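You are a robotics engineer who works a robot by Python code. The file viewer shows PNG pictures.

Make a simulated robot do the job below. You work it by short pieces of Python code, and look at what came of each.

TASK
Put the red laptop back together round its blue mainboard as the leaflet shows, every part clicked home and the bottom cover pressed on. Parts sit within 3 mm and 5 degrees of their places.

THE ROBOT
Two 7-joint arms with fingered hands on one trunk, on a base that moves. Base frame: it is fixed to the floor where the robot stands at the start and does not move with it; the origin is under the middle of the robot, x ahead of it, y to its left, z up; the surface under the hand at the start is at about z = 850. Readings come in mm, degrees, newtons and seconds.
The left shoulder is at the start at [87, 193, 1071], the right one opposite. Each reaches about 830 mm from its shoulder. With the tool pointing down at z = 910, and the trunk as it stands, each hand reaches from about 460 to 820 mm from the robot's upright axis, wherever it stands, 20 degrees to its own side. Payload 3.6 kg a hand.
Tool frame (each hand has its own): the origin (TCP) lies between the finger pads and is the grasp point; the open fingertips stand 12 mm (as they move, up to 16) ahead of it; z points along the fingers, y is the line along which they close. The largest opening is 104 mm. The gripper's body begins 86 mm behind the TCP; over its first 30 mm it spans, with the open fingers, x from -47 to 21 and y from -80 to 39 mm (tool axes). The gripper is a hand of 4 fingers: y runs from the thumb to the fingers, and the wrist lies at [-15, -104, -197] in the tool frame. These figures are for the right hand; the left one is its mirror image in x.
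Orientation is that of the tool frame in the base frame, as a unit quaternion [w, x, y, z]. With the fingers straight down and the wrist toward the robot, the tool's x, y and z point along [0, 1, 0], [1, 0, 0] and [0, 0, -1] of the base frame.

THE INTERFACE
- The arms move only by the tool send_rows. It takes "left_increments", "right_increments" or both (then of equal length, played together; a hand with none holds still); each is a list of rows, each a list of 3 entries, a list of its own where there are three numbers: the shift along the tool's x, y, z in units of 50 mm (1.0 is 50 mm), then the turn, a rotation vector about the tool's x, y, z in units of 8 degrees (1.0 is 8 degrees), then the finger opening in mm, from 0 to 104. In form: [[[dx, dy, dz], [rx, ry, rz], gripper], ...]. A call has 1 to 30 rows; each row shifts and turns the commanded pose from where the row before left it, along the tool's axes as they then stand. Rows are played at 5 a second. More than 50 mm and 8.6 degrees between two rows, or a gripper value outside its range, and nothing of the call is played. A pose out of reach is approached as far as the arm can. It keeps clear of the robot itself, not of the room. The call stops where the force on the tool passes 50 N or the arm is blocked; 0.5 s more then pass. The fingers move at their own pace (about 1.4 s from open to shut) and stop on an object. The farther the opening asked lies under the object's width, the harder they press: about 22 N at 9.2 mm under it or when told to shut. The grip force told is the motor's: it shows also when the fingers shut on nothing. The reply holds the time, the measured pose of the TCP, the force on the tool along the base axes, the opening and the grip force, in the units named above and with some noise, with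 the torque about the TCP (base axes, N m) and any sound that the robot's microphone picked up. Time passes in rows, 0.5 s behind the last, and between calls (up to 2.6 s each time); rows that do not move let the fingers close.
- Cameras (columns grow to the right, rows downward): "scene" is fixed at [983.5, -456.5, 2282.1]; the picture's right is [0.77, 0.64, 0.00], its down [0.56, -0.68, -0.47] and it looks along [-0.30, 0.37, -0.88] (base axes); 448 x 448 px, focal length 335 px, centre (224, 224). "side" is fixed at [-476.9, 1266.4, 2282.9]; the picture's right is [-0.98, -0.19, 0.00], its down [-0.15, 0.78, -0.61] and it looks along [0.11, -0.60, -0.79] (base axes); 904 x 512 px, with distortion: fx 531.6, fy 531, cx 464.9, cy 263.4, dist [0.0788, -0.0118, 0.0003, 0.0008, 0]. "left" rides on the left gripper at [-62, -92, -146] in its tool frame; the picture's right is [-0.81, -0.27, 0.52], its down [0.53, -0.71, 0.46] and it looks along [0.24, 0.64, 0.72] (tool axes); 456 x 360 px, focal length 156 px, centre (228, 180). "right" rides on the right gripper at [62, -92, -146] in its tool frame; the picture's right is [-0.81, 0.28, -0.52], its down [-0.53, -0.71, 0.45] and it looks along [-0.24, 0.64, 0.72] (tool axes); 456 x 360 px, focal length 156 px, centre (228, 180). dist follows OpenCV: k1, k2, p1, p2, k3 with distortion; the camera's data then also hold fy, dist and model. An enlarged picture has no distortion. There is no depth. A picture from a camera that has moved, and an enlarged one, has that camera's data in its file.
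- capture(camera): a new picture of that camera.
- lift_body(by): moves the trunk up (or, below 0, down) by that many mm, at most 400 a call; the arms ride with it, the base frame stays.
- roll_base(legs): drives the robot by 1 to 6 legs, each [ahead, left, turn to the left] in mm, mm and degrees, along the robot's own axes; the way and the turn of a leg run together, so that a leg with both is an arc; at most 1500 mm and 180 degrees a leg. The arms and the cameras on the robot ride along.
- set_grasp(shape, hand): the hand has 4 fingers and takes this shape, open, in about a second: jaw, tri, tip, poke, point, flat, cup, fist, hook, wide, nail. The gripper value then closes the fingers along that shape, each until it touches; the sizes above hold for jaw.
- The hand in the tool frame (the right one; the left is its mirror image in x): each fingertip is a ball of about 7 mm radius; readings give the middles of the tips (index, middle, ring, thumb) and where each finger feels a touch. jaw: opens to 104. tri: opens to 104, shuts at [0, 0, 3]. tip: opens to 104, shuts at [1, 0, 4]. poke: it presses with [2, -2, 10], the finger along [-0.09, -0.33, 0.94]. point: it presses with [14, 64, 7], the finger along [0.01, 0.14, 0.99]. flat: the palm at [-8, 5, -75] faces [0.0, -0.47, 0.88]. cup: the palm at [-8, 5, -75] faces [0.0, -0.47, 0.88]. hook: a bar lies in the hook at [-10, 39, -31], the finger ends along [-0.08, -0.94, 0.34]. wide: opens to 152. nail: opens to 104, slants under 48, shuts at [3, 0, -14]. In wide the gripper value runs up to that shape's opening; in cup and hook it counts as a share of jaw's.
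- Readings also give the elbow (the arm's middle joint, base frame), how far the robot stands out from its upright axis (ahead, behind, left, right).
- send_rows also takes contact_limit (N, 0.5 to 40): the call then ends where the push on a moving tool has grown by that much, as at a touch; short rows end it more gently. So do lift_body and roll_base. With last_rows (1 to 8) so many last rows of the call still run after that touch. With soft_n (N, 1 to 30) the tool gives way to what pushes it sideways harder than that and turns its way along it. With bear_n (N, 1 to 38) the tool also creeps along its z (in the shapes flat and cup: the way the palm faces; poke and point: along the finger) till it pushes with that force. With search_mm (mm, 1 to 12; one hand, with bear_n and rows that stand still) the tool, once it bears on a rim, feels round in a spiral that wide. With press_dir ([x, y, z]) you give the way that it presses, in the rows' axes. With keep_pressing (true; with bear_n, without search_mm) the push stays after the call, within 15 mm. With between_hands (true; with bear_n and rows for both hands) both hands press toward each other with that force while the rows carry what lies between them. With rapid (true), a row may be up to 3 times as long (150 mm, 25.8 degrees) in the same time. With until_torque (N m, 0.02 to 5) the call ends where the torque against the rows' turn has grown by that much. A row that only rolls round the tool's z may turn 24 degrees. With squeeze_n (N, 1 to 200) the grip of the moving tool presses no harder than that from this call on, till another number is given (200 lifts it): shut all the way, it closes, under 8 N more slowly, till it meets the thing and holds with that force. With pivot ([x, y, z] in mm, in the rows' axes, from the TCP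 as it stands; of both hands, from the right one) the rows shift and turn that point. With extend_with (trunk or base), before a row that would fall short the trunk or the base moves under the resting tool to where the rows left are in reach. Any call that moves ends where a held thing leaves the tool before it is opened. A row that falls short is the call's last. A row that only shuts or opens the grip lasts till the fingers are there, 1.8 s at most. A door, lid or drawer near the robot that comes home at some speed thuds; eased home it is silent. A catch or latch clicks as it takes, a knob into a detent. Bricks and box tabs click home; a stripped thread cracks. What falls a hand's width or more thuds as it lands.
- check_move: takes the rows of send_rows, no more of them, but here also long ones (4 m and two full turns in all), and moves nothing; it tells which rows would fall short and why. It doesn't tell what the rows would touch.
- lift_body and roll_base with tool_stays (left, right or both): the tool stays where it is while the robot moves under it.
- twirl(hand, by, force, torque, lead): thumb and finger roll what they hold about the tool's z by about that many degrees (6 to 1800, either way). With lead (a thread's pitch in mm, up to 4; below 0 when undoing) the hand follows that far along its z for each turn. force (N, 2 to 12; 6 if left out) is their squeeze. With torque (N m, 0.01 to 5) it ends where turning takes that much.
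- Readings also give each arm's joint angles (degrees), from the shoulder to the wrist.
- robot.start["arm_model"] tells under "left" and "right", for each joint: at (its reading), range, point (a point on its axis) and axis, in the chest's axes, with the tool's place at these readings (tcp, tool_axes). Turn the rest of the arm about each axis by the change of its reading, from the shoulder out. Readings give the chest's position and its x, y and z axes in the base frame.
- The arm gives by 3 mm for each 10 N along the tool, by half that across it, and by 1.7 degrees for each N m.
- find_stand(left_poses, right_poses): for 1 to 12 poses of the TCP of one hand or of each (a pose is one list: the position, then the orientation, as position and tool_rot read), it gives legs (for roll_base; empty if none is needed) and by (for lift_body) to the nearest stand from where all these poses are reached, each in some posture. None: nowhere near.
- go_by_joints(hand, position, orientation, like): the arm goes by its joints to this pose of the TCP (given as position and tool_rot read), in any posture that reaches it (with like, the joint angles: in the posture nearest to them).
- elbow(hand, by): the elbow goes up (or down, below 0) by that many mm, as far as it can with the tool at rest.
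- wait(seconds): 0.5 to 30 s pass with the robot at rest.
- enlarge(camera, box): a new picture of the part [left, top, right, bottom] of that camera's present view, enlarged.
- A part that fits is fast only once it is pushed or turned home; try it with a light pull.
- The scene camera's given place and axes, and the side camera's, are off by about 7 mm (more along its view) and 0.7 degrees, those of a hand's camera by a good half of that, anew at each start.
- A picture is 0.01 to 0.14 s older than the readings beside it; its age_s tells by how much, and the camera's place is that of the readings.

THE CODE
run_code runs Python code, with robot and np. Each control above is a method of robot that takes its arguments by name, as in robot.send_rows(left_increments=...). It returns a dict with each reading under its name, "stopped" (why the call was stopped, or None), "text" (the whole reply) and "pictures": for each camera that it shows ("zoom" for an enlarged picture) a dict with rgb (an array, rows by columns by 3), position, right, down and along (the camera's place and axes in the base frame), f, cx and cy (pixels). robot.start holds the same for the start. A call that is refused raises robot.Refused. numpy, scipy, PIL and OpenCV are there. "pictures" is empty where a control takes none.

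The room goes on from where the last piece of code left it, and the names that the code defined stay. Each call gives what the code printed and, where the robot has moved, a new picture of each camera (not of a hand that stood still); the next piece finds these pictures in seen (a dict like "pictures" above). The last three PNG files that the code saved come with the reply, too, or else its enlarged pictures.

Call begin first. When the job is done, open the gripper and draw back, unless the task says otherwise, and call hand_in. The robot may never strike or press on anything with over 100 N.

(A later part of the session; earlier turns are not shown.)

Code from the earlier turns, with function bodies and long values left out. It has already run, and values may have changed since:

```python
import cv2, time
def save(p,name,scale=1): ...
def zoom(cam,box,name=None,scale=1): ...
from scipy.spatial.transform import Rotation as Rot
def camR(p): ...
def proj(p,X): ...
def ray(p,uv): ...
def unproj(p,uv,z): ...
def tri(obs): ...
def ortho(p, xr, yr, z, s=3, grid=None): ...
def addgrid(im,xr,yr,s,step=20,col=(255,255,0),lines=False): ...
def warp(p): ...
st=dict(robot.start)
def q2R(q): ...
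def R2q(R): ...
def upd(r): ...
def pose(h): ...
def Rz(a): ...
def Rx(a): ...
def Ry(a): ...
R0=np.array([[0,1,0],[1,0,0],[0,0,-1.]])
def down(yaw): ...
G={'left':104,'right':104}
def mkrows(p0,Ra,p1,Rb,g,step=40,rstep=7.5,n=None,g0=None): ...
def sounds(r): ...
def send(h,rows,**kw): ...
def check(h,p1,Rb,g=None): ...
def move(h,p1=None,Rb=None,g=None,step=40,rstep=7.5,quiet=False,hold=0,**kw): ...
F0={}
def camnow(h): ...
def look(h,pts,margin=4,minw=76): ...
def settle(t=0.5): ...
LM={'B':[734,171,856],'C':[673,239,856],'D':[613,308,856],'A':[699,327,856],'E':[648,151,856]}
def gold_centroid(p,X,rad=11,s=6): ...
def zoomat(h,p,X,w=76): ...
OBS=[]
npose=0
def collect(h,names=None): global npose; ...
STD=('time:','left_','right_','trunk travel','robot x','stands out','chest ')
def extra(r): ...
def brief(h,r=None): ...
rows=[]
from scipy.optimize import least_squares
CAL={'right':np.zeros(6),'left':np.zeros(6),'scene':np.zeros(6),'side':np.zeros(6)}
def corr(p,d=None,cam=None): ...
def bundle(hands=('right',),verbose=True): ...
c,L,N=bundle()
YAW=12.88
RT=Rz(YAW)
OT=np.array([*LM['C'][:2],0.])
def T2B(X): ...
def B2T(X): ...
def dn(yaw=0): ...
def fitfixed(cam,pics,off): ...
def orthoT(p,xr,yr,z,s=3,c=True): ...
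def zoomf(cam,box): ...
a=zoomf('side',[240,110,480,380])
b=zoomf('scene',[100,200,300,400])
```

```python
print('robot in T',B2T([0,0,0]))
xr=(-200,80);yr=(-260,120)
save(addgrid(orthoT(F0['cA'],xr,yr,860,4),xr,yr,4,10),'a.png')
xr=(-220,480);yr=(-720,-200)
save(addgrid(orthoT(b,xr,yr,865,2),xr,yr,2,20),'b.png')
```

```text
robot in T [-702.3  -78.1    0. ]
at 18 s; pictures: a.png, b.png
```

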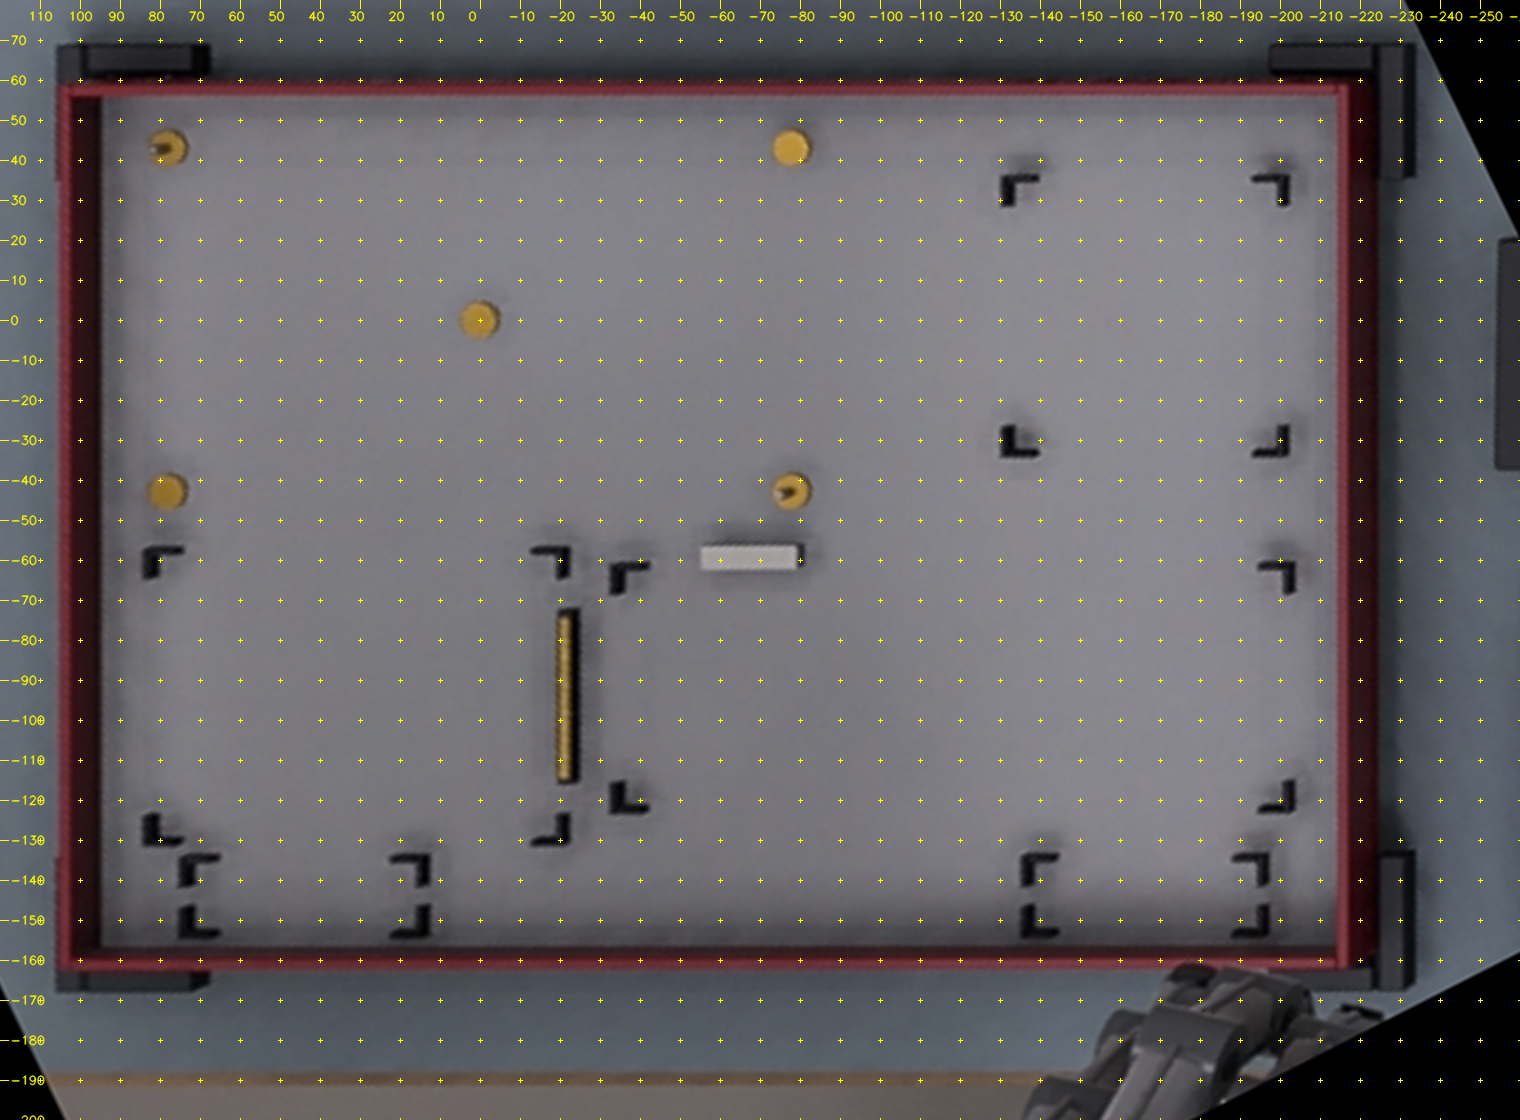

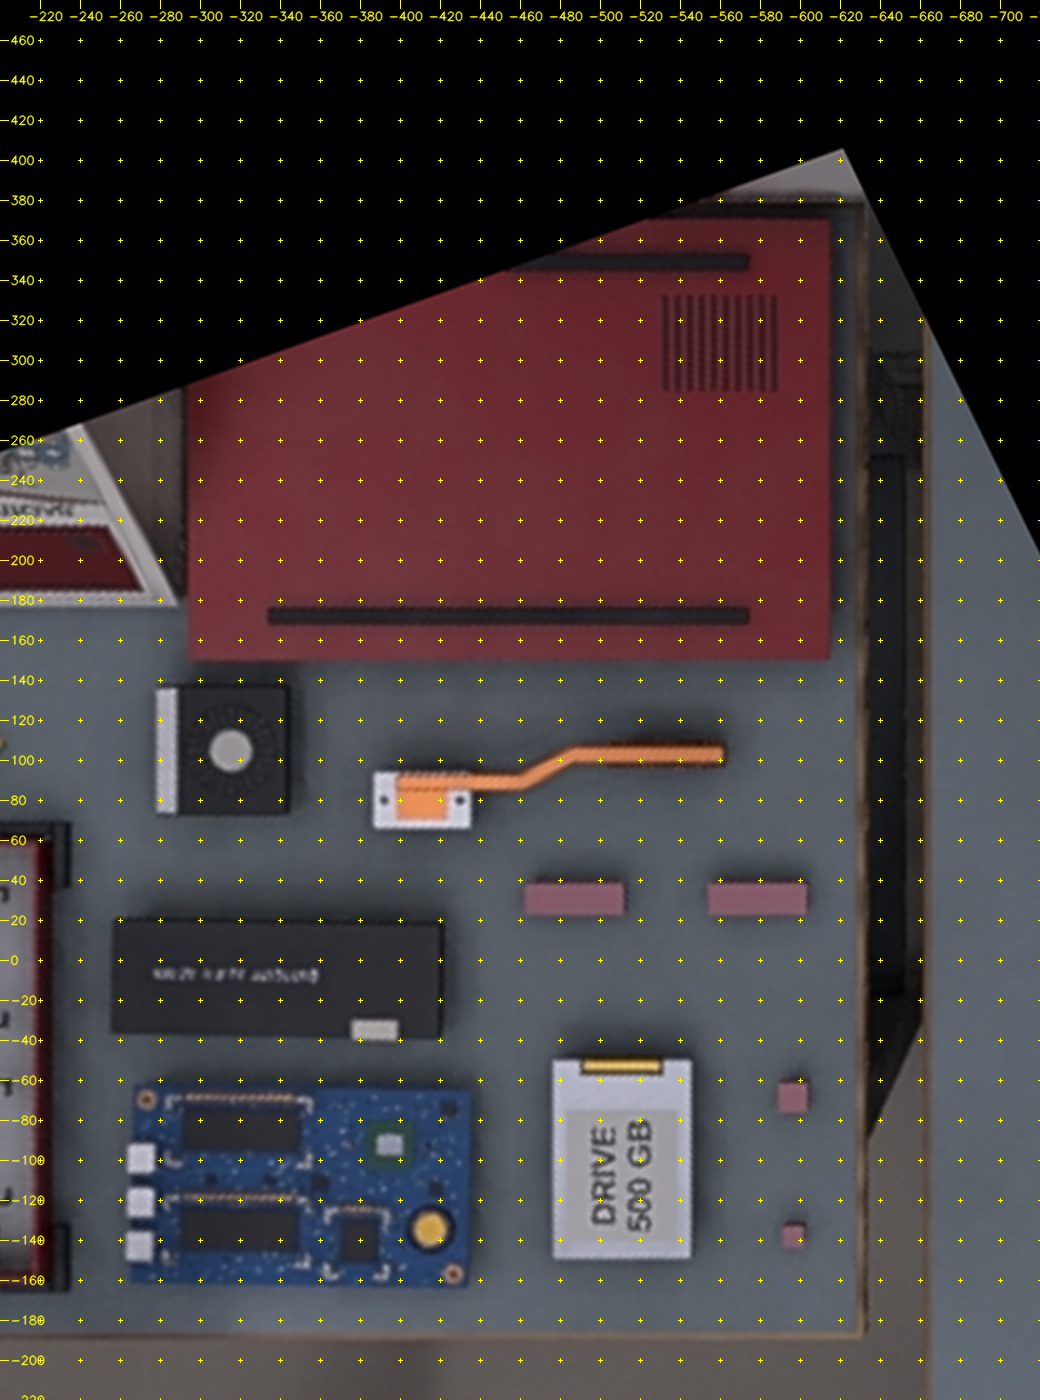

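```python
def brief(h,r=None):
    p,R=pose(h)
    e=Rot.from_matrix(RT.T@R@R0.T).as_euler('ZYX',degrees=True)
    print(h[0].upper(),'T',np.round(B2T(p),1),'ypr',np.round(e,1),'F',st[h+'_ft_force'],'M',st[h+'_moment'],'open',st[h+'_opening'],'gf',st[h+'_finger_force'],'stop',st['stopped'],[l.replace("joints allow a turn about the tool's z of","turn") for l in extra(r)] if r else '')
def basepose():
    x,y,a=st['robot x, y, heading']; return B2T([x,y,0])[:2],a-YAW
def gobase(tx,ty,ta=0,**kw):
    x,y,a=st['robot x, y, heading']; tgt=T2B([tx,ty,0]); d=Rz(-a)@(tgt-np.array([x,y,0])); da=ta+YAW-a
    if abs(da)>2:
        r=upd(robot.roll_base(legs=[[float(d[0]),float(d[1]),0.],[0.,0.,float(da)]],**kw))
    else: r=upd(robot.roll_base(legs=[[float(d[0]),float(d[1]),float(da)]],**kw))
    print('base',basepose(),r['stopped'],extra(r),st['stands out']); return r
move('right',[520,-60,1020],down(10))
gobase(-570,-150,0)
settle(1.0); brief('right'); brief('left')
def check_lm(h):
    p=camnow(h); out=[]
    for k,X in LM.items():
        z=zoomat(h,corr(p,cam=h),X)
        if z is None: continue
        o,im=gold_centroid(corr(z),np.array(X,float))
        if o is not None and 8.7<o[2]<9.8: out.append((k,np.round((o[1]-X)@RT,2)[:2]))
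    print(h,out)
check_lm('right')
for shp in ['tip','tri','nail','wide','poke','jaw']:
    r=upd(robot.set_grasp(shape=shp,hand='right')); print(shp,st['right_fingertips'],st['right_opening'])
```

```text
R T [-210.7 -251.7 1021.3] ypr [-2.9 -0.3 -0. ] F [0.0, -0.2, -0.1] M [0.0, 0.03, 0.03] open 103.5 gf 0.1 stop None ['right turn: [140.0, -40.0]']
base (array([-565.52, -147.44]), 0.019999999999999574) None [] [598.0, 284.0, 570.0, 427.0]
R T [ -48.1 -208.5 1021.9] ypr [10.3 -0.2 -0.1] F [-0.7, 0.2, 0.3] M [-0.04, 0.0, 0.0] open 103.5 gf 0.0 stop None 
L T [-230.3  216.8 1045.6] ypr [ 0.  -0.1 -0.1] F [0.4, 0.0, -0.2] M [-0.02, 0.01, 0.0] open 103.5 gf 0.0 stop None 
right [('B', array([-0.03,  0.95])), ('C', array([-0.08,  0.8 ])), ('D', array([-0.14,  0.62])), ('A', array([-0.24,  0.68])), ('E', array([0.06, 0.95]))]
tip [[-0.4, 57.5, 2.5], [-8.6, -4.2, -44.5], [-25.6, -6.4, -53.0], [-0.2, -59.3, 2.3]] 103.2
tri [[8.9, 58.5, 2.5], [-9.2, 53.8, 4.8], [-25.4, -6.7, -55.0], [-0.2, -59.3, 2.3]] 98.7
nail [[-0.2, 58.5, 1.8], [-9.5, -3.0, -44.5], [-25.4, -6.7, -55.0], [0.3, -59.3, 2.7]] 103.7
wide [[5.2, 81.8, -13.9], [-10.3, 76.6, -10.2], [-27.3, 76.1, -11.5], [0.9, -82.4, -14.6]] 149.6
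poke [[1.6, 4.0, 3.8], [-9.2, -3.0, -42.3], [-24.8, -7.2, -50.2], [9.9, -0.5, -39.3]] 0.0
jaw [[6.4, 58.0, 3.4], [-11.2, 56.0, 4.8], [-29.3, 54.9, 0.8], [0.5, -57.3, 2.5]] 94.4
at 29 s; pictures: scene, right, left, side, 149_zoom.png, 150_zoom.png, 151_zoom.png
```

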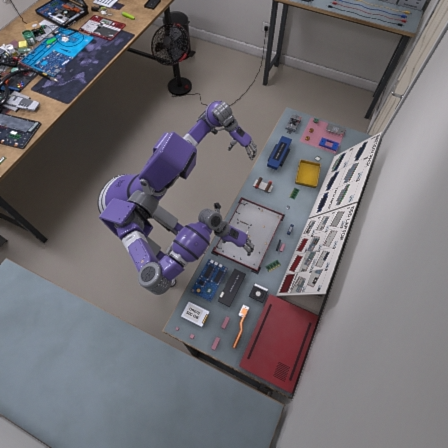

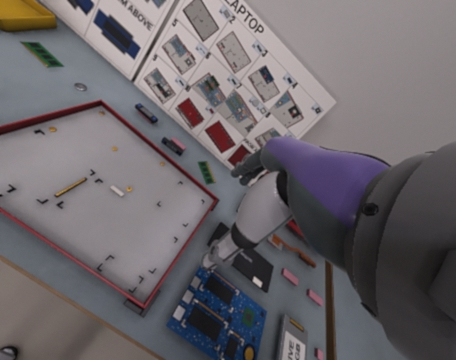

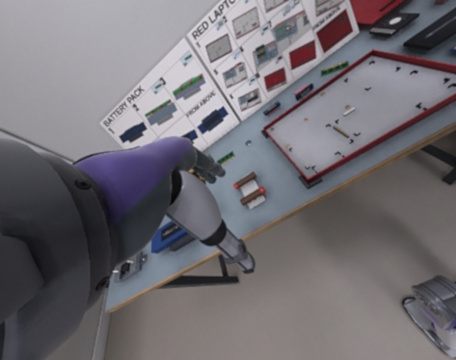

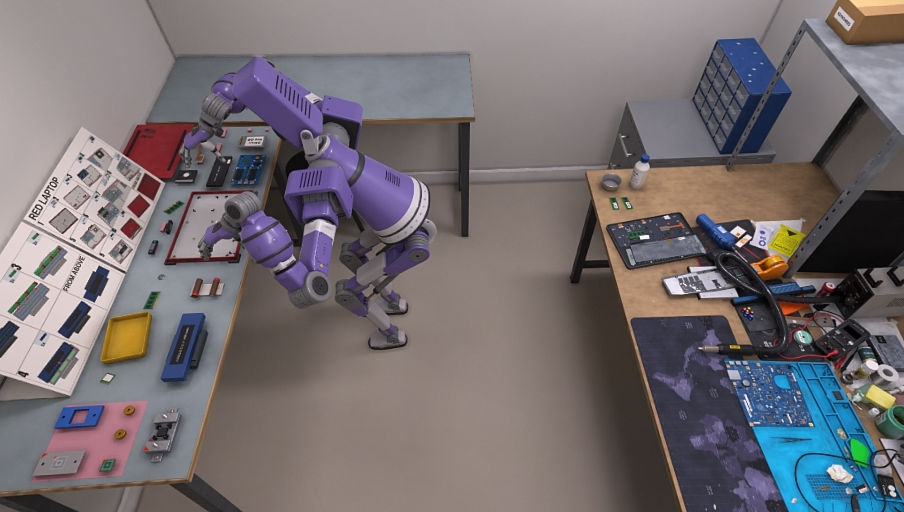

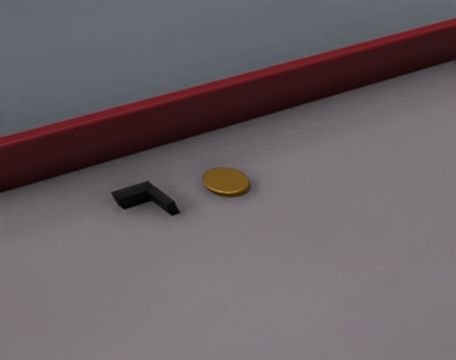

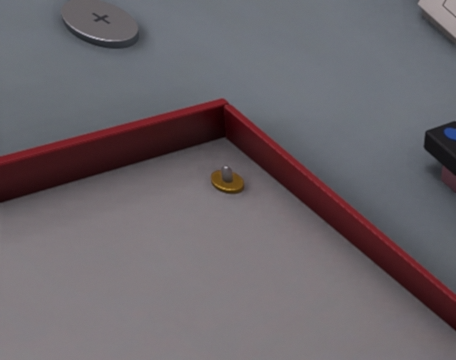

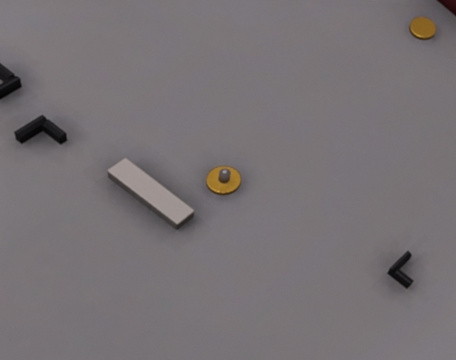

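```python
def mv(h,pT=None,R=None,**kw):
    return move(h,None if pT is None else T2B(pT),R,**kw)
def lookT(h,x,y,z,rx,ry=None,**kw):
    ry=rx if ry is None else ry
    pts=T2B([[x+a*rx,y+b*ry,z] for a in(-1,1) for b in(-1,1)])
    return look(h,pts,**kw)[0]
def tiles(h,xr,yr,z,nx=1,ny=1):
    out=[]
    dx=(xr[1]-xr[0])/nx;dy=(yr[1]-yr[0])/ny
    for i in range(nx):
        for j in range(ny):
            out.append(lookT(h,xr[0]+dx*(i+.5),yr[0]+dy*(j+.5),z,dx/2,dy/2))
    return out
def mosaic(ps,xr,yr,z,s=5,gain=1.0):
    out=None
    for p in sorted(ps,key=lambda p:p['f']):
        o=orthoT(p,xr,yr,z,s)
        q=dict(p); q['rgb']=np.full(p['rgb'].shape,255,np.uint8); m=cv2.erode(orthoT(q,xr,yr,z,s)[...,0],np.ones((5,5)))>250
        if out is None: out=o
        else: out[m]=o[m]
    return np.clip(out.astype(float)*gain,0,255).astype(np.uint8)
def showT(ps,xr,yr,z,s=5,step=10,name='a.png',gain=1.3):
    if isinstance(ps,dict): ps=[ps]
    im=addgrid(mosaic(ps,xr,yr,z,s,gain),xr,yr,s,step)
    if name: save(im,name)
    return im
upd(robot.set_grasp(shape='tip',hand='right'))
mv('right',[-60,-440,950],dn(0),g=104,hold=2)
mb1=tiles('right',(-170,-55),(-445,-255),866,2,3)
showT(mb1,(-175,-50),(-450,-250),866,7,name='a.png')
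mv('right',[20,-400,930],dn(0),hold=2)
mv('right',[-100,-540,930],dn(0),hold=2)
mb2=tiles('right',(-170,-55),(-445,-255),866,2,2)
showT(mb2,(-175,-50),(-450,-250),866,7,name='b.png')
```

```text
R T [ -59.5 -439.8  948. ] ypr [-0.1 -0.2  0.1] F [-0.3, 0.1, 0.2] M [0.02, -0.01, 0.06] open 96.4 gf 0.0 stop None ['right turn: [320.0, -20.0]']
R T [  19.2 -399.8  929.4] ypr [-0.1  0.3 -0.1] F [0.1, -0.3, -0.1] M [0.03, -0.02, 0.0] open 96.4 gf 0.2 stop None ['right turn: [150.0, -20.0]']
R T [-101.8 -543.4  932.5] ypr [ 0.  -0.1 -0.1] F [-0.4, 0.0, -0.6] M [-0.01, 0.0, -0.01] open 96.4 gf 0.0 stop None ['right turn: [330.0, -10.0]']
at 37 s; pictures: scene, right, side, a.png, b.png
```

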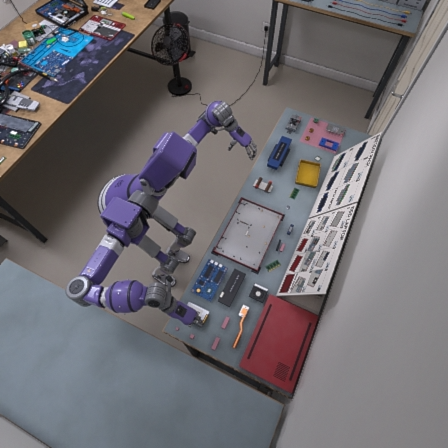

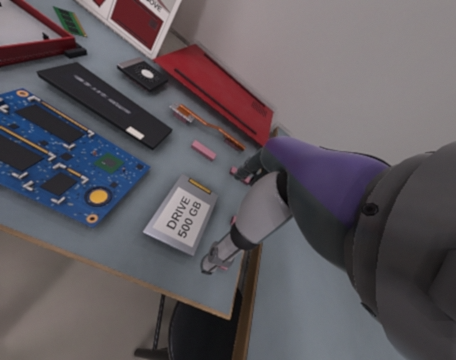

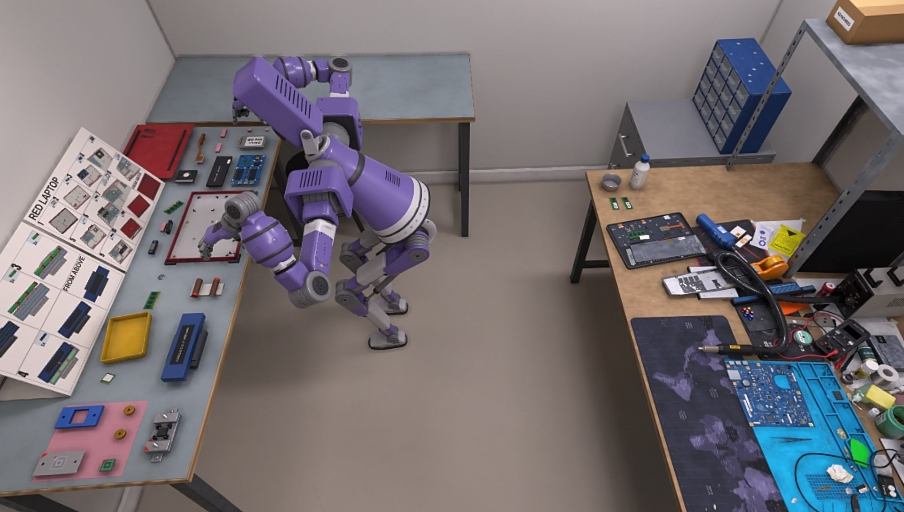

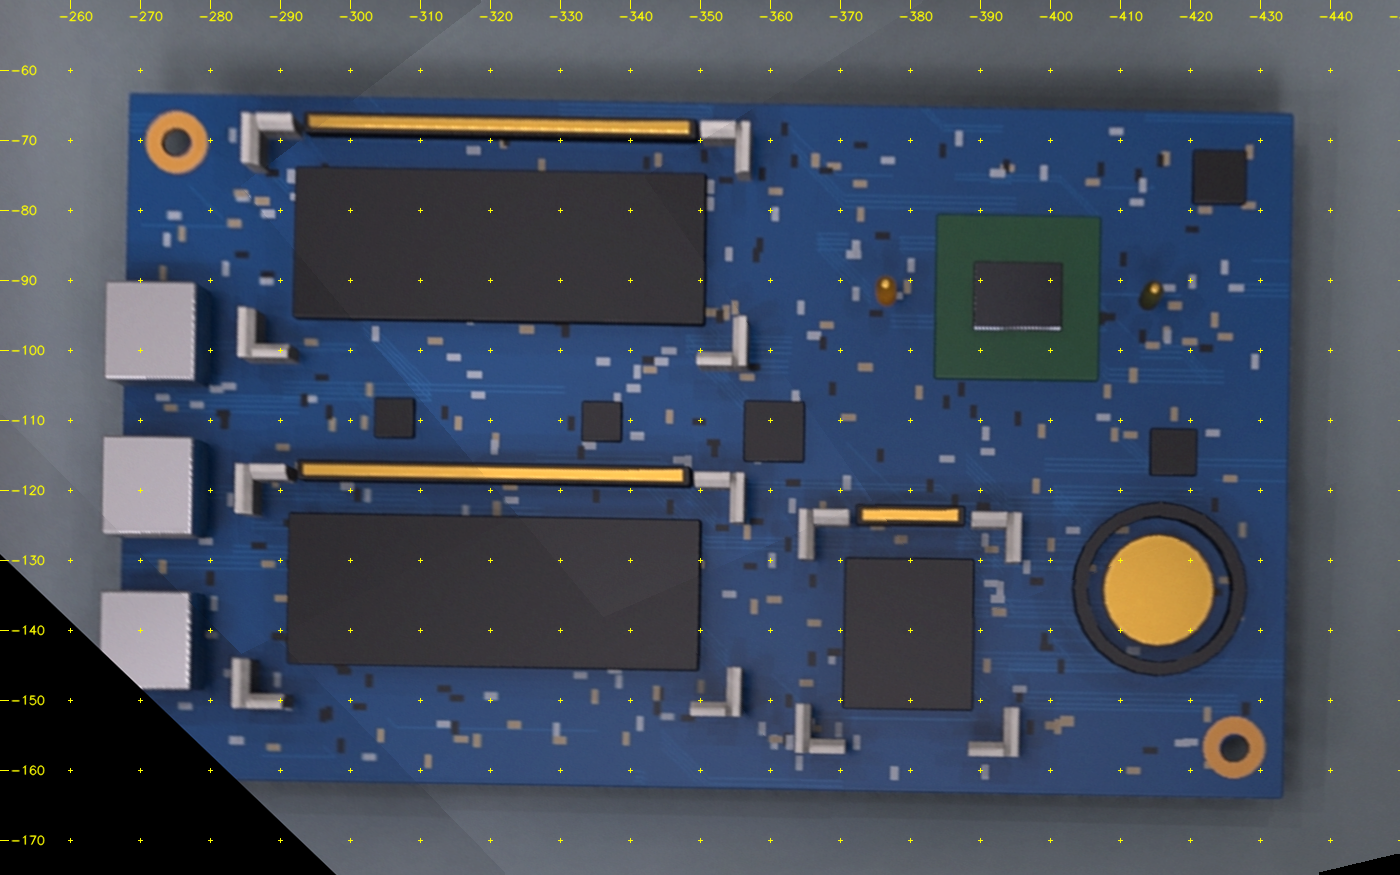

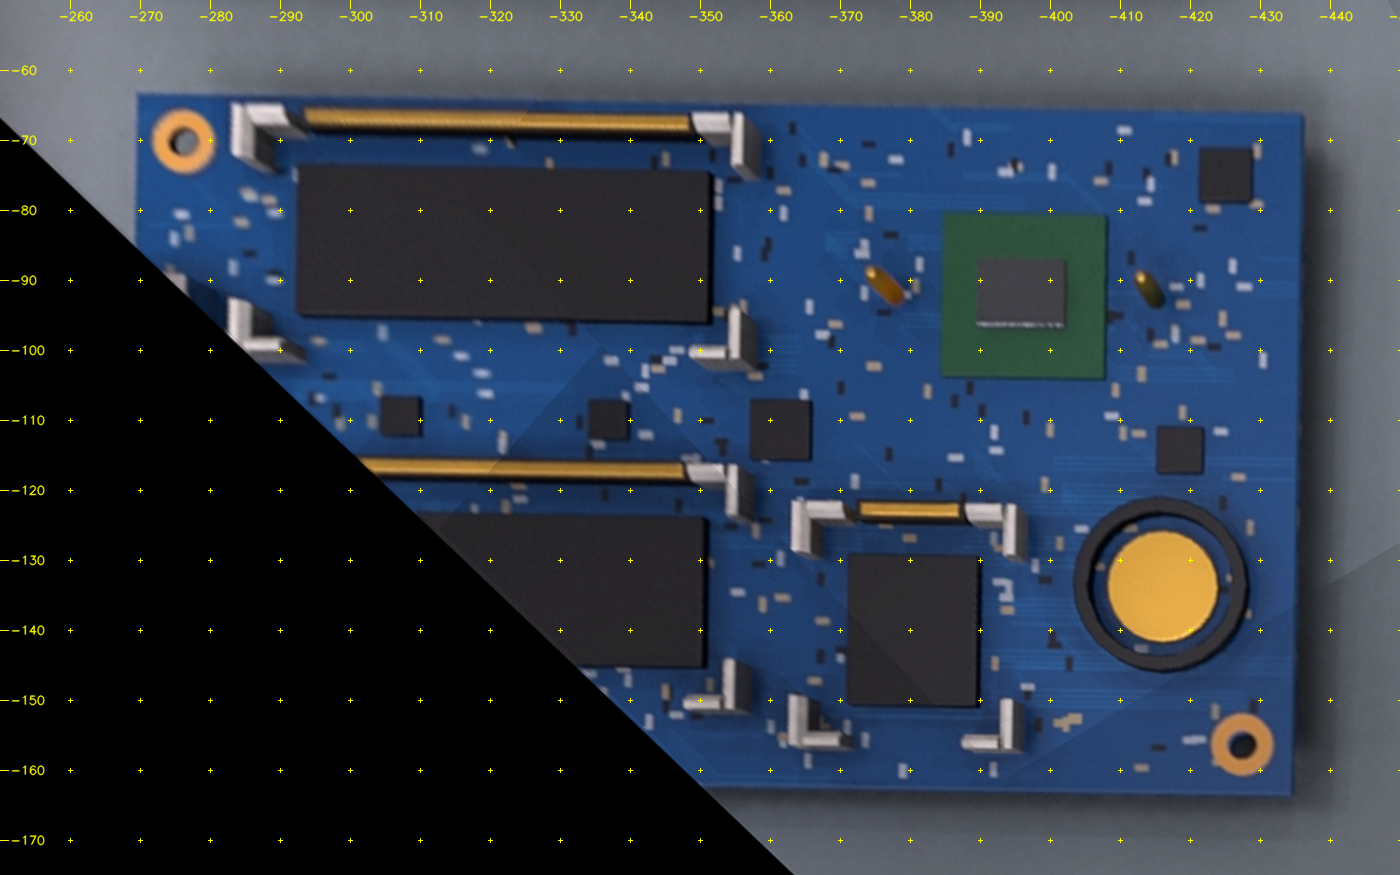

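```python
def grip(h,g,n=1,quiet=True,**kw):
    r=send(h,[[[0,0,0],[0,0,0],float(g)]]*n,**kw)
    if not quiet: brief(h,r)
    return r
def shape(h,s):
    r=upd(robot.set_grasp(shape=s,hand=h)); G[h]=152 if s=='wide' else 104; return r
V={}
V['drive1']=tiles('right',(-155,-40),(-555,-465),870,2,1)
V['batt1']=tiles('right',(-45,30),(-430,-245),870,1,2)
V['fan1']=tiles('right',(65,145),(-355,-270),870,1,1)
V['pipe1']=tiles('right',(55,120),(-570,-380),870,1,2)
V['cover1']=tiles('right',(140,380),(-625,-285),870,1,2)
mv('right',[-60,-440,980],dn(0))
TIPS={}
ims=[]
for shp in ['tip','nail','tri','jaw']:
    shape('right',shp); TIPS[shp]=[]
    for g in [104,90,80,70,60,50,45,40,35,30,25,20,10,0]:
        grip('right',g,2); TIPS[shp].append((g,st['right_opening'],np.array(st['right_fingertips'])))
        if shp in('tip','nail') and g in (60,35,20,0):
            ims.append(zoom('right',[170,145,270,255]))
    print(shp)
    for g,o,t in TIPS[shp]: print(g,o,t[0],t[3],t[1] if shp in('tri','jaw') else '',t[2] if shp=='jaw' else '')
save(np.vstack([np.hstack([i['rgb'] for i in ims[:4]]),np.hstack([i['rgb'] for i in ims[4:]])]),'a.png')
```

```text
R T [ -56.9 -438.4  978.8] ypr [-0.3  0.  -0.2] F [0.7, -0.8, 0.1] M [0.03, 0.01, 0.03] open 96.4 gf 0.0 stop None ['right turn: [260.0, -20.0]']
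tip
104 96.4 [ 1.4 57.4  2.9] [ -0.1 -59.1   2.7]  
90 92.6 [ 0.5 50.3  4.4] [ -0.8 -49.5   4.7]  
80 77.8 [ 0.  47.2  4.2] [ -0.5 -46.5   2.8]  
70 72.6 [-0.4 42.6  3.9] [  0.4 -43.    3. ]  
60 61.0 [-0.1 37.2  4.8] [ -0.5 -37.1   1.8]  
50 47.4 [-0.2 31.5  5.1] [ -0.2 -33.4   3.2]  
45 45.1 [-0.4 28.7  3.7] [ -0.4 -31.1   2.1]  
40 37.5 [ 0.2 26.7  4.1] [  0.  -28.1   2.8]  
35 36.5 [ 1.  23.7  4.4] [  0.1 -24.9   3.6]  
30 29.7 [-0.2 21.9  4.6] [  0.  -22.7   2.8]  
25 23.9 [ 0.  18.8  3.3] [ -0.7 -18.5   2.7]  
20 20.7 [ 0.  15.8  4.3] [ -0.1 -18.4   2.5]  
10 7.4 [ 1.4 12.4  3.9] [  0.3 -13.    3.6]  
0 0.2 [1.2 1.4 4.3] [-2.4 -4.3  2.2]  
nail
104 95.6 [-0.7 54.6  3.8] [ -0.3 -59.3   2.5]  
90 89.0 [-0.5 50.2  4.9] [  0.1 -49.7   4.3]  
80 79.3 [ 0.4 47.2  3.5] [ -1.  -47.9   3.4]  
70 70.9 [-0.3 40.6  3.4] [ -1.5 -43.1   1.5]  
60 59.8 [-0.1 37.9 -5.1] [ -0.7 -38.9  -6. ]  
50 50.2 [  1.   30.8 -12.3] [  0.7 -30.9 -12.9]  
45 44.7 [  0.9  29.1 -13.9] [  0.5 -29.9 -15.6]  
40 40.2 [  0.9  27.  -13.7] [  1.7 -28.  -15.1]  
35 34.5 [  2.   23.6 -12.6] [  0.9 -26.3 -14.8]  
30 30.0 [  2.1  21.9 -14.2] [  2.  -23.1 -15.3]  
25 25.7 [  1.4  20.5 -13.7] [  1.7 -20.3 -16.7]  
20 20.1 [  3.4  16.2 -13.8] [  1.1 -18.6 -15.6]  
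10 10.1 [  3.3  12.7 -14.3] [  3.3 -12.7 -15. ]  
0 0.0 [  4.6   2.8 -13.8] [  2.8  -5.5 -16. ]  
tri
104 96.6 [ 8.4 58.3  2.8] [  0.7 -59.1   1.6] [-8.2 58.9  4.1] 
90 90.7 [ 8.4 51.8  4.3] [  0.4 -52.9   2.5] [-9.2 52.9  3.8] 
80 80.5 [ 8.3 46.9  4.9] [  0.3 -47.6   2.7] [-8.8 46.9  3.7] 
70 71.0 [ 8.6 41.5  4.6] [  0.3 -44.    4. ] [-9.2 42.1  4.1] 
60 59.9 [ 9.6 37.2  4.1] [  0.1 -38.1   3. ] [-9.7 37.   3.9] 
50 49.8 [ 8.9 32.3  3.7] [ -0.1 -33.2   2.8] [-8.7 32.3  4.5] 
45 45.1 [ 8.2 28.8  3.8] [  0.2 -30.4   3.3] [-8.7 30.   3.3] 
40 40.8 [ 8.7 27.   3.6] [ -0.4 -27.8   3.4] [-8.7 27.1  4. ] 
35 35.6 [ 8.2 24.3  3.7] [  0.1 -26.3   2.7] [-9.1 25.   3.2] 
30 30.3 [ 8.9 21.4  3.9] [  0.  -23.2   2.7] [-8.9 21.8  4.6] 
25 24.6 [ 9.1 19.6  3.7] [  0.1 -19.9   3.1] [-9.2 19.6  3.2] 
20 21.3 [ 8.7 17.   4.1] [  0.5 -17.9   4.1] [-9.1 17.4  3.4] 
10 8.7 [ 8.3 12.5  5.2] [ -0.4 -13.2   2.6] [-8.4 12.7  3.6] 
0 0.0 [5.8 3.1 4.2] [-0.9 -1.6  1.5] [-9.2  2.   2.6] 
jaw
104 101.0 [ 6.5 57.7  2.3] [ -0.6 -60.    2.2] [-10.7  59.    3.8] [-27.1  58.5   0.1]
90 89.0 [ 6.6 52.3  3.6] [  0.2 -52.8   2.7] [-11.2  52.2   3.9] [-27.8  53.   -0.6]
80 77.6 [ 6.5 47.   3.6] [  0.7 -47.8   3.4] [-10.8  47.5   4.5] [-27.6  47.7  -0.2]
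70 70.9 [ 6.7 41.9  3.8] [  0.3 -42.8   2. ] [-10.9  42.    3.9] [-26.4  42.3  -0.2]
60 60.5 [ 5.4 37.2  3.6] [ -0.6 -38.3   2.9] [-10.6  36.9   4. ] [-27.3  37.7  -0.1]
50 49.9 [ 5.5 30.7  3.2] [  0.4 -33.4   3. ] [-10.9  31.9   4.7] [-27.4  33.1   1. ]
45 44.4 [ 5.9 29.1  3.7] [  0.2 -30.4   3.4] [-11.3  29.9   4.1] [-27.   30.    0.1]
40 39.6 [ 6.3 27.1  4.5] [  0.6 -26.8   3. ] [-11.3  27.5   4.2] [-26.6  27.8   0.6]
35 36.0 [ 5.6 23.7  3.8] [ -0.7 -24.1   2.5] [-11.2  24.7   4. ] [-26.7  25.2   0.4]
30 31.3 [ 6.1 21.7  4.1] [ -1.  -22.1   3.6] [-10.6  22.2   4.5] [-26.7  21.6   0. ]
25 23.5 [ 5.5 18.5  3.8] [ -0.1 -20.3   3.3] [-10.5  19.3   3.7] [-28.1  20.    0.2]
20 21.3 [ 5.6 16.5  4. ] [  0.2 -17.3   2.3] [-11.2  17.4   3.9] [-27.7  17.7   0.3]
10 9.3 [ 6.1 12.   3. ] [ -0.4 -12.3   3.1] [-9.8 11.6  4.2] [-26.5  13.1  -0.1]
0 0.1 [3.5 5.1 5.3] [-1.2 -2.3  2. ] [-9.6  3.2  2.9] [-26.3   3.8   0.5]
at 102 s; pictures: scene, right, side, a.png
```

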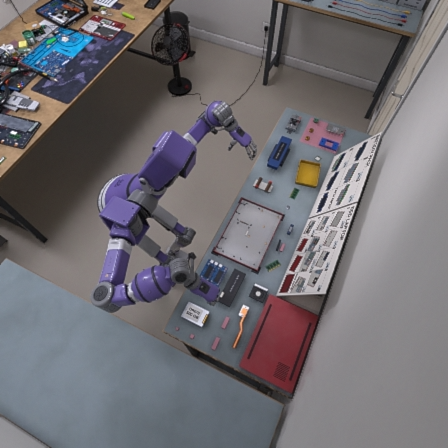

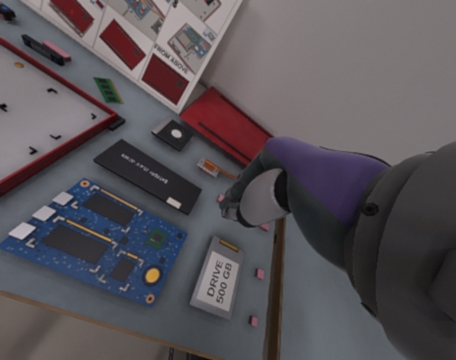

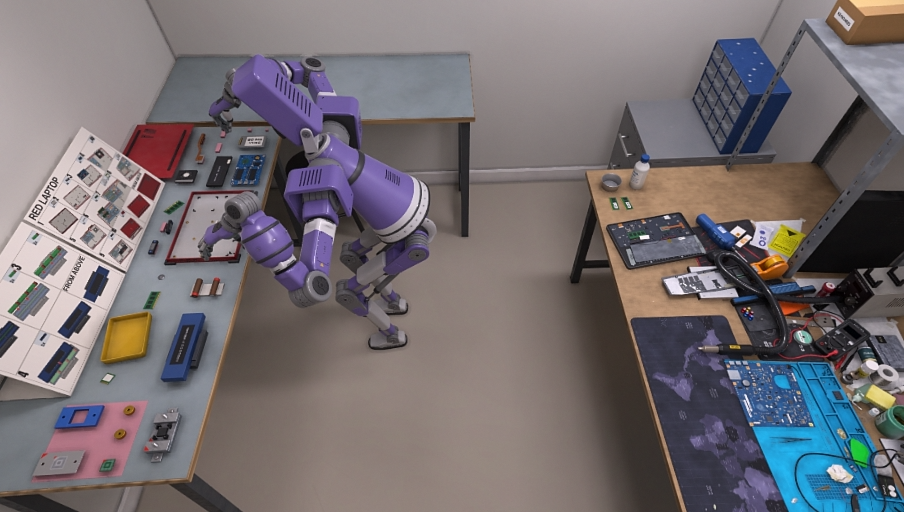

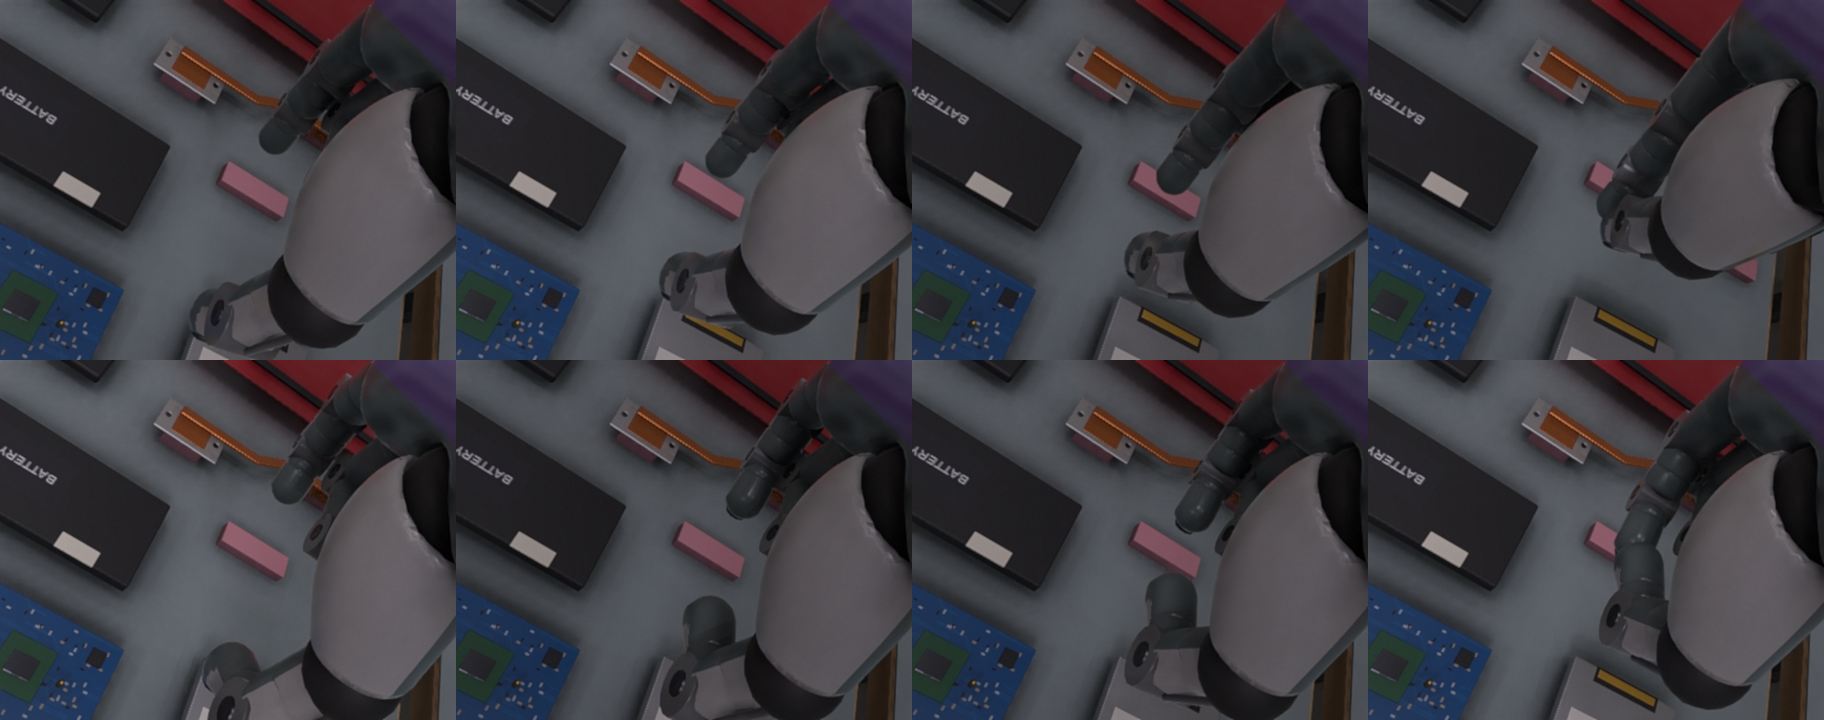

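```python
def tiny(): save(np.zeros((8,8,3),np.uint8),'t.png')
def collect(h,names=None):
    global npose
    p=corr(camnow(h),cam=h); row=[]; npose+=1
    for k,X in LM.items():
        if names and k not in names: continue
        z=zoomat(h,p,X)
        if z is None: row.append(np.zeros((132,132,3))); continue
        o,im=gold_centroid(corr(z),np.array(X,float)); row.append(im)
        if o is not None:
            OBS.append(dict(h=h,k=k,pose=npose,cam={a:b for a,b in z.items() if a!='rgb'},uv=o[0],P=o[1],d=o[2])); print(k,np.round(((o[1]-X)@RT)[:2],1),round(o[2],1),end=' | ')
    print()
    return np.hstack(row)
shape('right','tip')
rows=[]
for pp,R in [([-100,150,1000],dn(0)),([-40,110,950],dn(-20)),([0,130,980],dn(-50)),([-40,60,1000],dn(-80)),([30,120,1020],dn(-20)@Rx(15)),([0,130,990],dn(-20)@Rx(-15)),([-40,130,980],dn(-20)@Ry(20)),([-40,130,980],dn(-20)@Ry(-20)),([-100,130,940],dn(10))]:
    mv('left',pp,R,hold=3); rows.append(collect('left'))
for pp,R in [([-40,-200,980],dn(20)),([0,-120,950],dn(60)),([-60,-110,960],dn(90)),([-90,-100,1000],dn(120))]:
    if len(rows)==9: mv('left',[-200,230,1040],dn(0),quiet=True)
    mv('right',pp,R,hold=3); rows.append(collect('right'))
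c,L,N=bundle(('right','left'))
for k in L: print(k,B2T(L[k]))
tiny()
```

```text
L T [-100.3  148.4  998. ] ypr [ 0.  -0.1 -0.1] F [0.1, -1.2, 0.4] M [-0.02, -0.01, 0.0] open 103.6 gf 0.0 stop None ['left turn: [200.0, -140.0]']
B [1.6 1. ] 9.1 | C [1.1 0.7] 9.0 | D [0.8 0.3] 8.9 | A [0.7 0.9] 8.8 | E [1.6 0.6] 8.9 | 
L T [-37.  111.7 950.8] ypr [-20.2  -0.1   0.1] F [0.0, -0.3, 0.2] M [-0.02, -0.02, -0.02] open 103.6 gf 0.1 stop None ['left turn: [140.0, -130.0]']
B [1.5 2.8] 9.1 | C [1.1 2.3] 9.0 | D [0.7 2. ] 8.9 | A [0.9 2.7] 8.9 | E [1.4 2.3] 8.9 | 
L T [ -3.7 128.6 979.8] ypr [-49.9   0.2  -0.2] F [-0.5, -0.7, -1.1] M [0.03, 0.02, 0.01] open 103.6 gf 0.0 stop None ['left turn: [70.0, -150.0]']
B [1.8 1.2] 9.0 | C [1.1 1.1] 8.9 | D [0.5 0.7] 8.9 | A [0.7 1.4] 8.9 | E [1.6 0.8] 8.8 | 
L T [ -39.8   62.  1000.2] ypr [-80.1   0.   -0.1] F [0.3, -0.2, -0.2] M [0.01, 0.01, 0.02] open 103.6 gf 0.1 stop None ['left turn: [60.0, -160.0]']
B [ 2.1 -0.6] 9.0 | C [ 1.2 -0.4] 9.0 | D [ 0.3 -0.3] 8.9 | E [ 1.3 -1. ] 8.8 | 
L T [  31.9  121.3 1019.5] ypr [-19.8  14.8  -0.1] F [-0.9, 0.0, -0.1] M [0.01, -0.01, -0.03] open 103.6 gf 0.1 stop None ['left turn: [50.0, -70.0]']
B [1.4 1.8] 8.9 | C [0.8 1.5] 8.8 | D [0.2 1.2] 8.7 | A [0.5 2. ] 8.8 | E [1.3 1.1] 8.9 | 
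L T [  1.  129.7 989. ] ypr [-20.5 -14.8   0.3] F [-0.4, 0.0, -0.4] M [0.0, 0.0, -0.01] open 103.6 gf 0.0 stop None ['left turn: [170.0, -160.0]']
B [1.5 1.6] 9.1 | C [0.7 1.3] 9.0 | D [0.  1.1] 8.9 | A [0.5 2. ] 8.9 | E [1.1 0.8] 9.0 | 
L T [-42.4 128.4 982.7] ypr [-19.8  -0.5  19.8] F [0.0, -0.3, -0.5] M [0.01, 0.02, -0.02] open 103.6 gf 0.0 stop None ['left turn: [140.0, -100.0]']
B [0.8 0.4] 9.1 | C [0.2 0.3] 9.0 | D [-0.4  0.2] 9.0 | A [-0.1  0.8] 8.9 | E [0.5 0.1] 8.9 | 
L T [-39.1 130.8 980.6] ypr [-20.1   0.1 -19.8] F [0.9, -0.6, 0.2] M [0.0, 0.0, -0.01] open 103.6 gf 0.0 stop None ['left turn: [100.0, -140.0]']
B [1.5 2. ] 9.0 | C [0.8 1.8] 8.9 | D [0.3 1.4] 8.9 | A [0.5 2.2] 8.8 | E [1.2 1.5] 8.8 | 
L T [-100.5  128.5  938.6] ypr [10.3  0.5 -0.1] F [-0.2, -0.5, -0.5] M [0.0, 0.02, -0.03] open 103.6 gf 0.1 stop None ['left turn: [220.0, -120.0]']
B [0.7 1.7] 9.2 | C [0.4 1.2] 9.1 | D [0.  0.9] 9.0 | A [0.1 1.5] 8.9 | E [0.7 1. ] 9.0 | 
R T [ -39.7 -197.6  981.2] ypr [20.1 -0.1 -0.1] F [1.1, -0.1, -0.2] M [0.01, -0.02, 0.01] open 98.0 gf 0.0 stop None ['right turn: [170.0, -30.0]']
B [-1.1 -0.5] 9.0 | C [-1.  -1.2] 9.0 | D [-0.7 -1.7] 9.1 | A [-1.2 -1.8] 9.0 | E [-0.7 -0.6] 8.8 | 
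R T [  -4.2 -127.6  950.8] ypr [57.8  0.1  0.1] F [0.3, 0.1, 0.1] M [0.01, -0.01, 0.03] open 98.0 gf 0.0 stop None ['right hand out of reach, approached as far as the arm can: row 6 (row 6: joint 7 at its end (1 is at the shoulder); short by 5.0 mm and 2.0 degrees)', 'right turn: [160.0, 0.0]']
B [1.2 0.2] 9.0 | C [ 1.2 -0.1] 9.0 | D [ 1.2 -0.4] 9.1 | A [ 0.9 -0.5] 9.0 | E [1.2 0.4] 8.9 | 
R T [  -4.  -129.   950.9] ypr [57.8  0.   0.1] F [-0.2, 0.0, 0.4] M [0.03, 0.0, 0.0] open 98.0 gf 0.1 stop None ['right hand out of reach, approached as far as the arm can: row 1 (row 1: joint 7 at its end (1 is at the shoulder); short by 12.0 mm and 6.0 degrees)', 'right turn: [160.0, 0.0]']
B [0.8 1.2] 9.0 | C [0.8 1. ] 9.0 | D [0.7 0.8] 9.1 | A [0.7 0.7] 9.0 | E [1.  1.2] 8.9 | 
R T [  -3.9 -129.1  950.8] ypr [57.8  0.   0.1] F [-0.9, 0.6, -0.5] M [-0.03, 0.01, 0.01] open 98.0 gf 0.0 stop None ['right hand out of reach, approached as far as the arm can: row 1 (row 1: joint 7 at its end (1 is at the shoulder); short by 11.0 mm and 7.0 degrees)', 'right turn: [160.0, 0.0]']
B [0.9 1.2] 9.0 | C [0.8 1. ] 9.0 | D [0.8 0.8] 9.1 | A [0.7 0.8] 9.0 | E [1.  1.2] 8.9 | 
rms 0.581348977894789 n 124
right [-1.4   1.77  2.96 -0.09  0.13  0.29] +- [0.31 0.32 0.33 0.05 0.04 0.05]
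left [ 0.03  1.56  0.92 -0.18 -0.28 -0.  ] +- [0.34 0.4  0.35 0.07 0.05 0.06]
A [690.8  319.08 859.57] [0.23 0.22 0.4 ]
B [726.03 167.45 859.65] [0.2  0.2  0.39]
C [666.64 233.56 859.67] [0.17 0.16 0.37]
D [607.23 299.69 859.7 ] [0.18 0.17 0.38]
E [642.44 148.05 859.49] [0.17 0.17 0.39]
pose noise rms [0.16 0.16 0.12 0.07 0.05 0.04]
A [ 42.24  78.96 859.57]
B [ 42.78 -76.7  859.65]
C [ -0.38   0.98 859.67]
D [-43.55  78.69 859.7 ]
E [-43.02 -76.99 859.49]
at 126 s; pictures: scene, right, left, side, t.png
```

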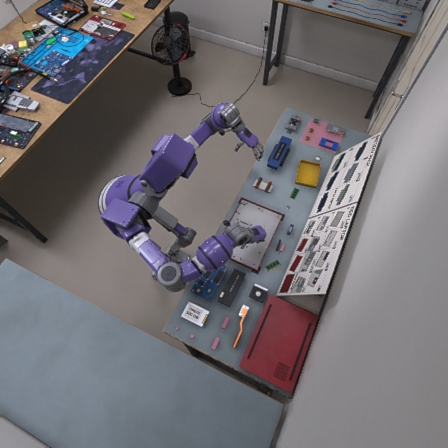

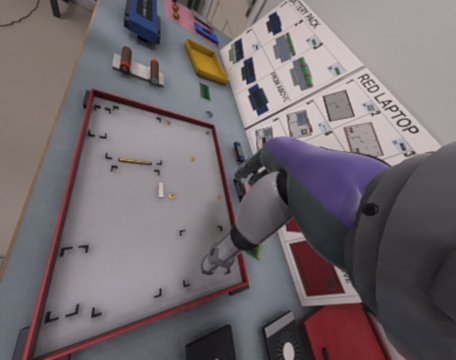

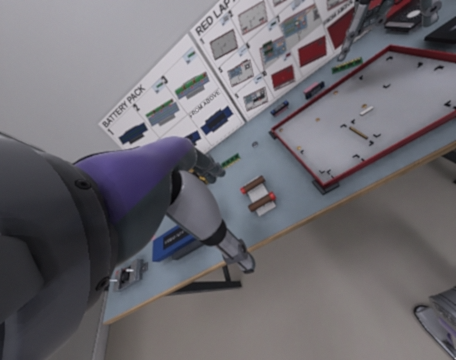

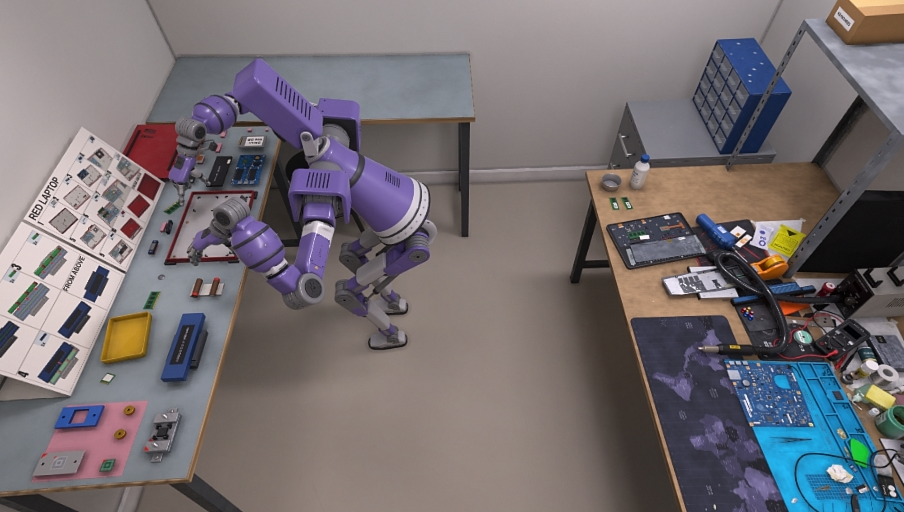

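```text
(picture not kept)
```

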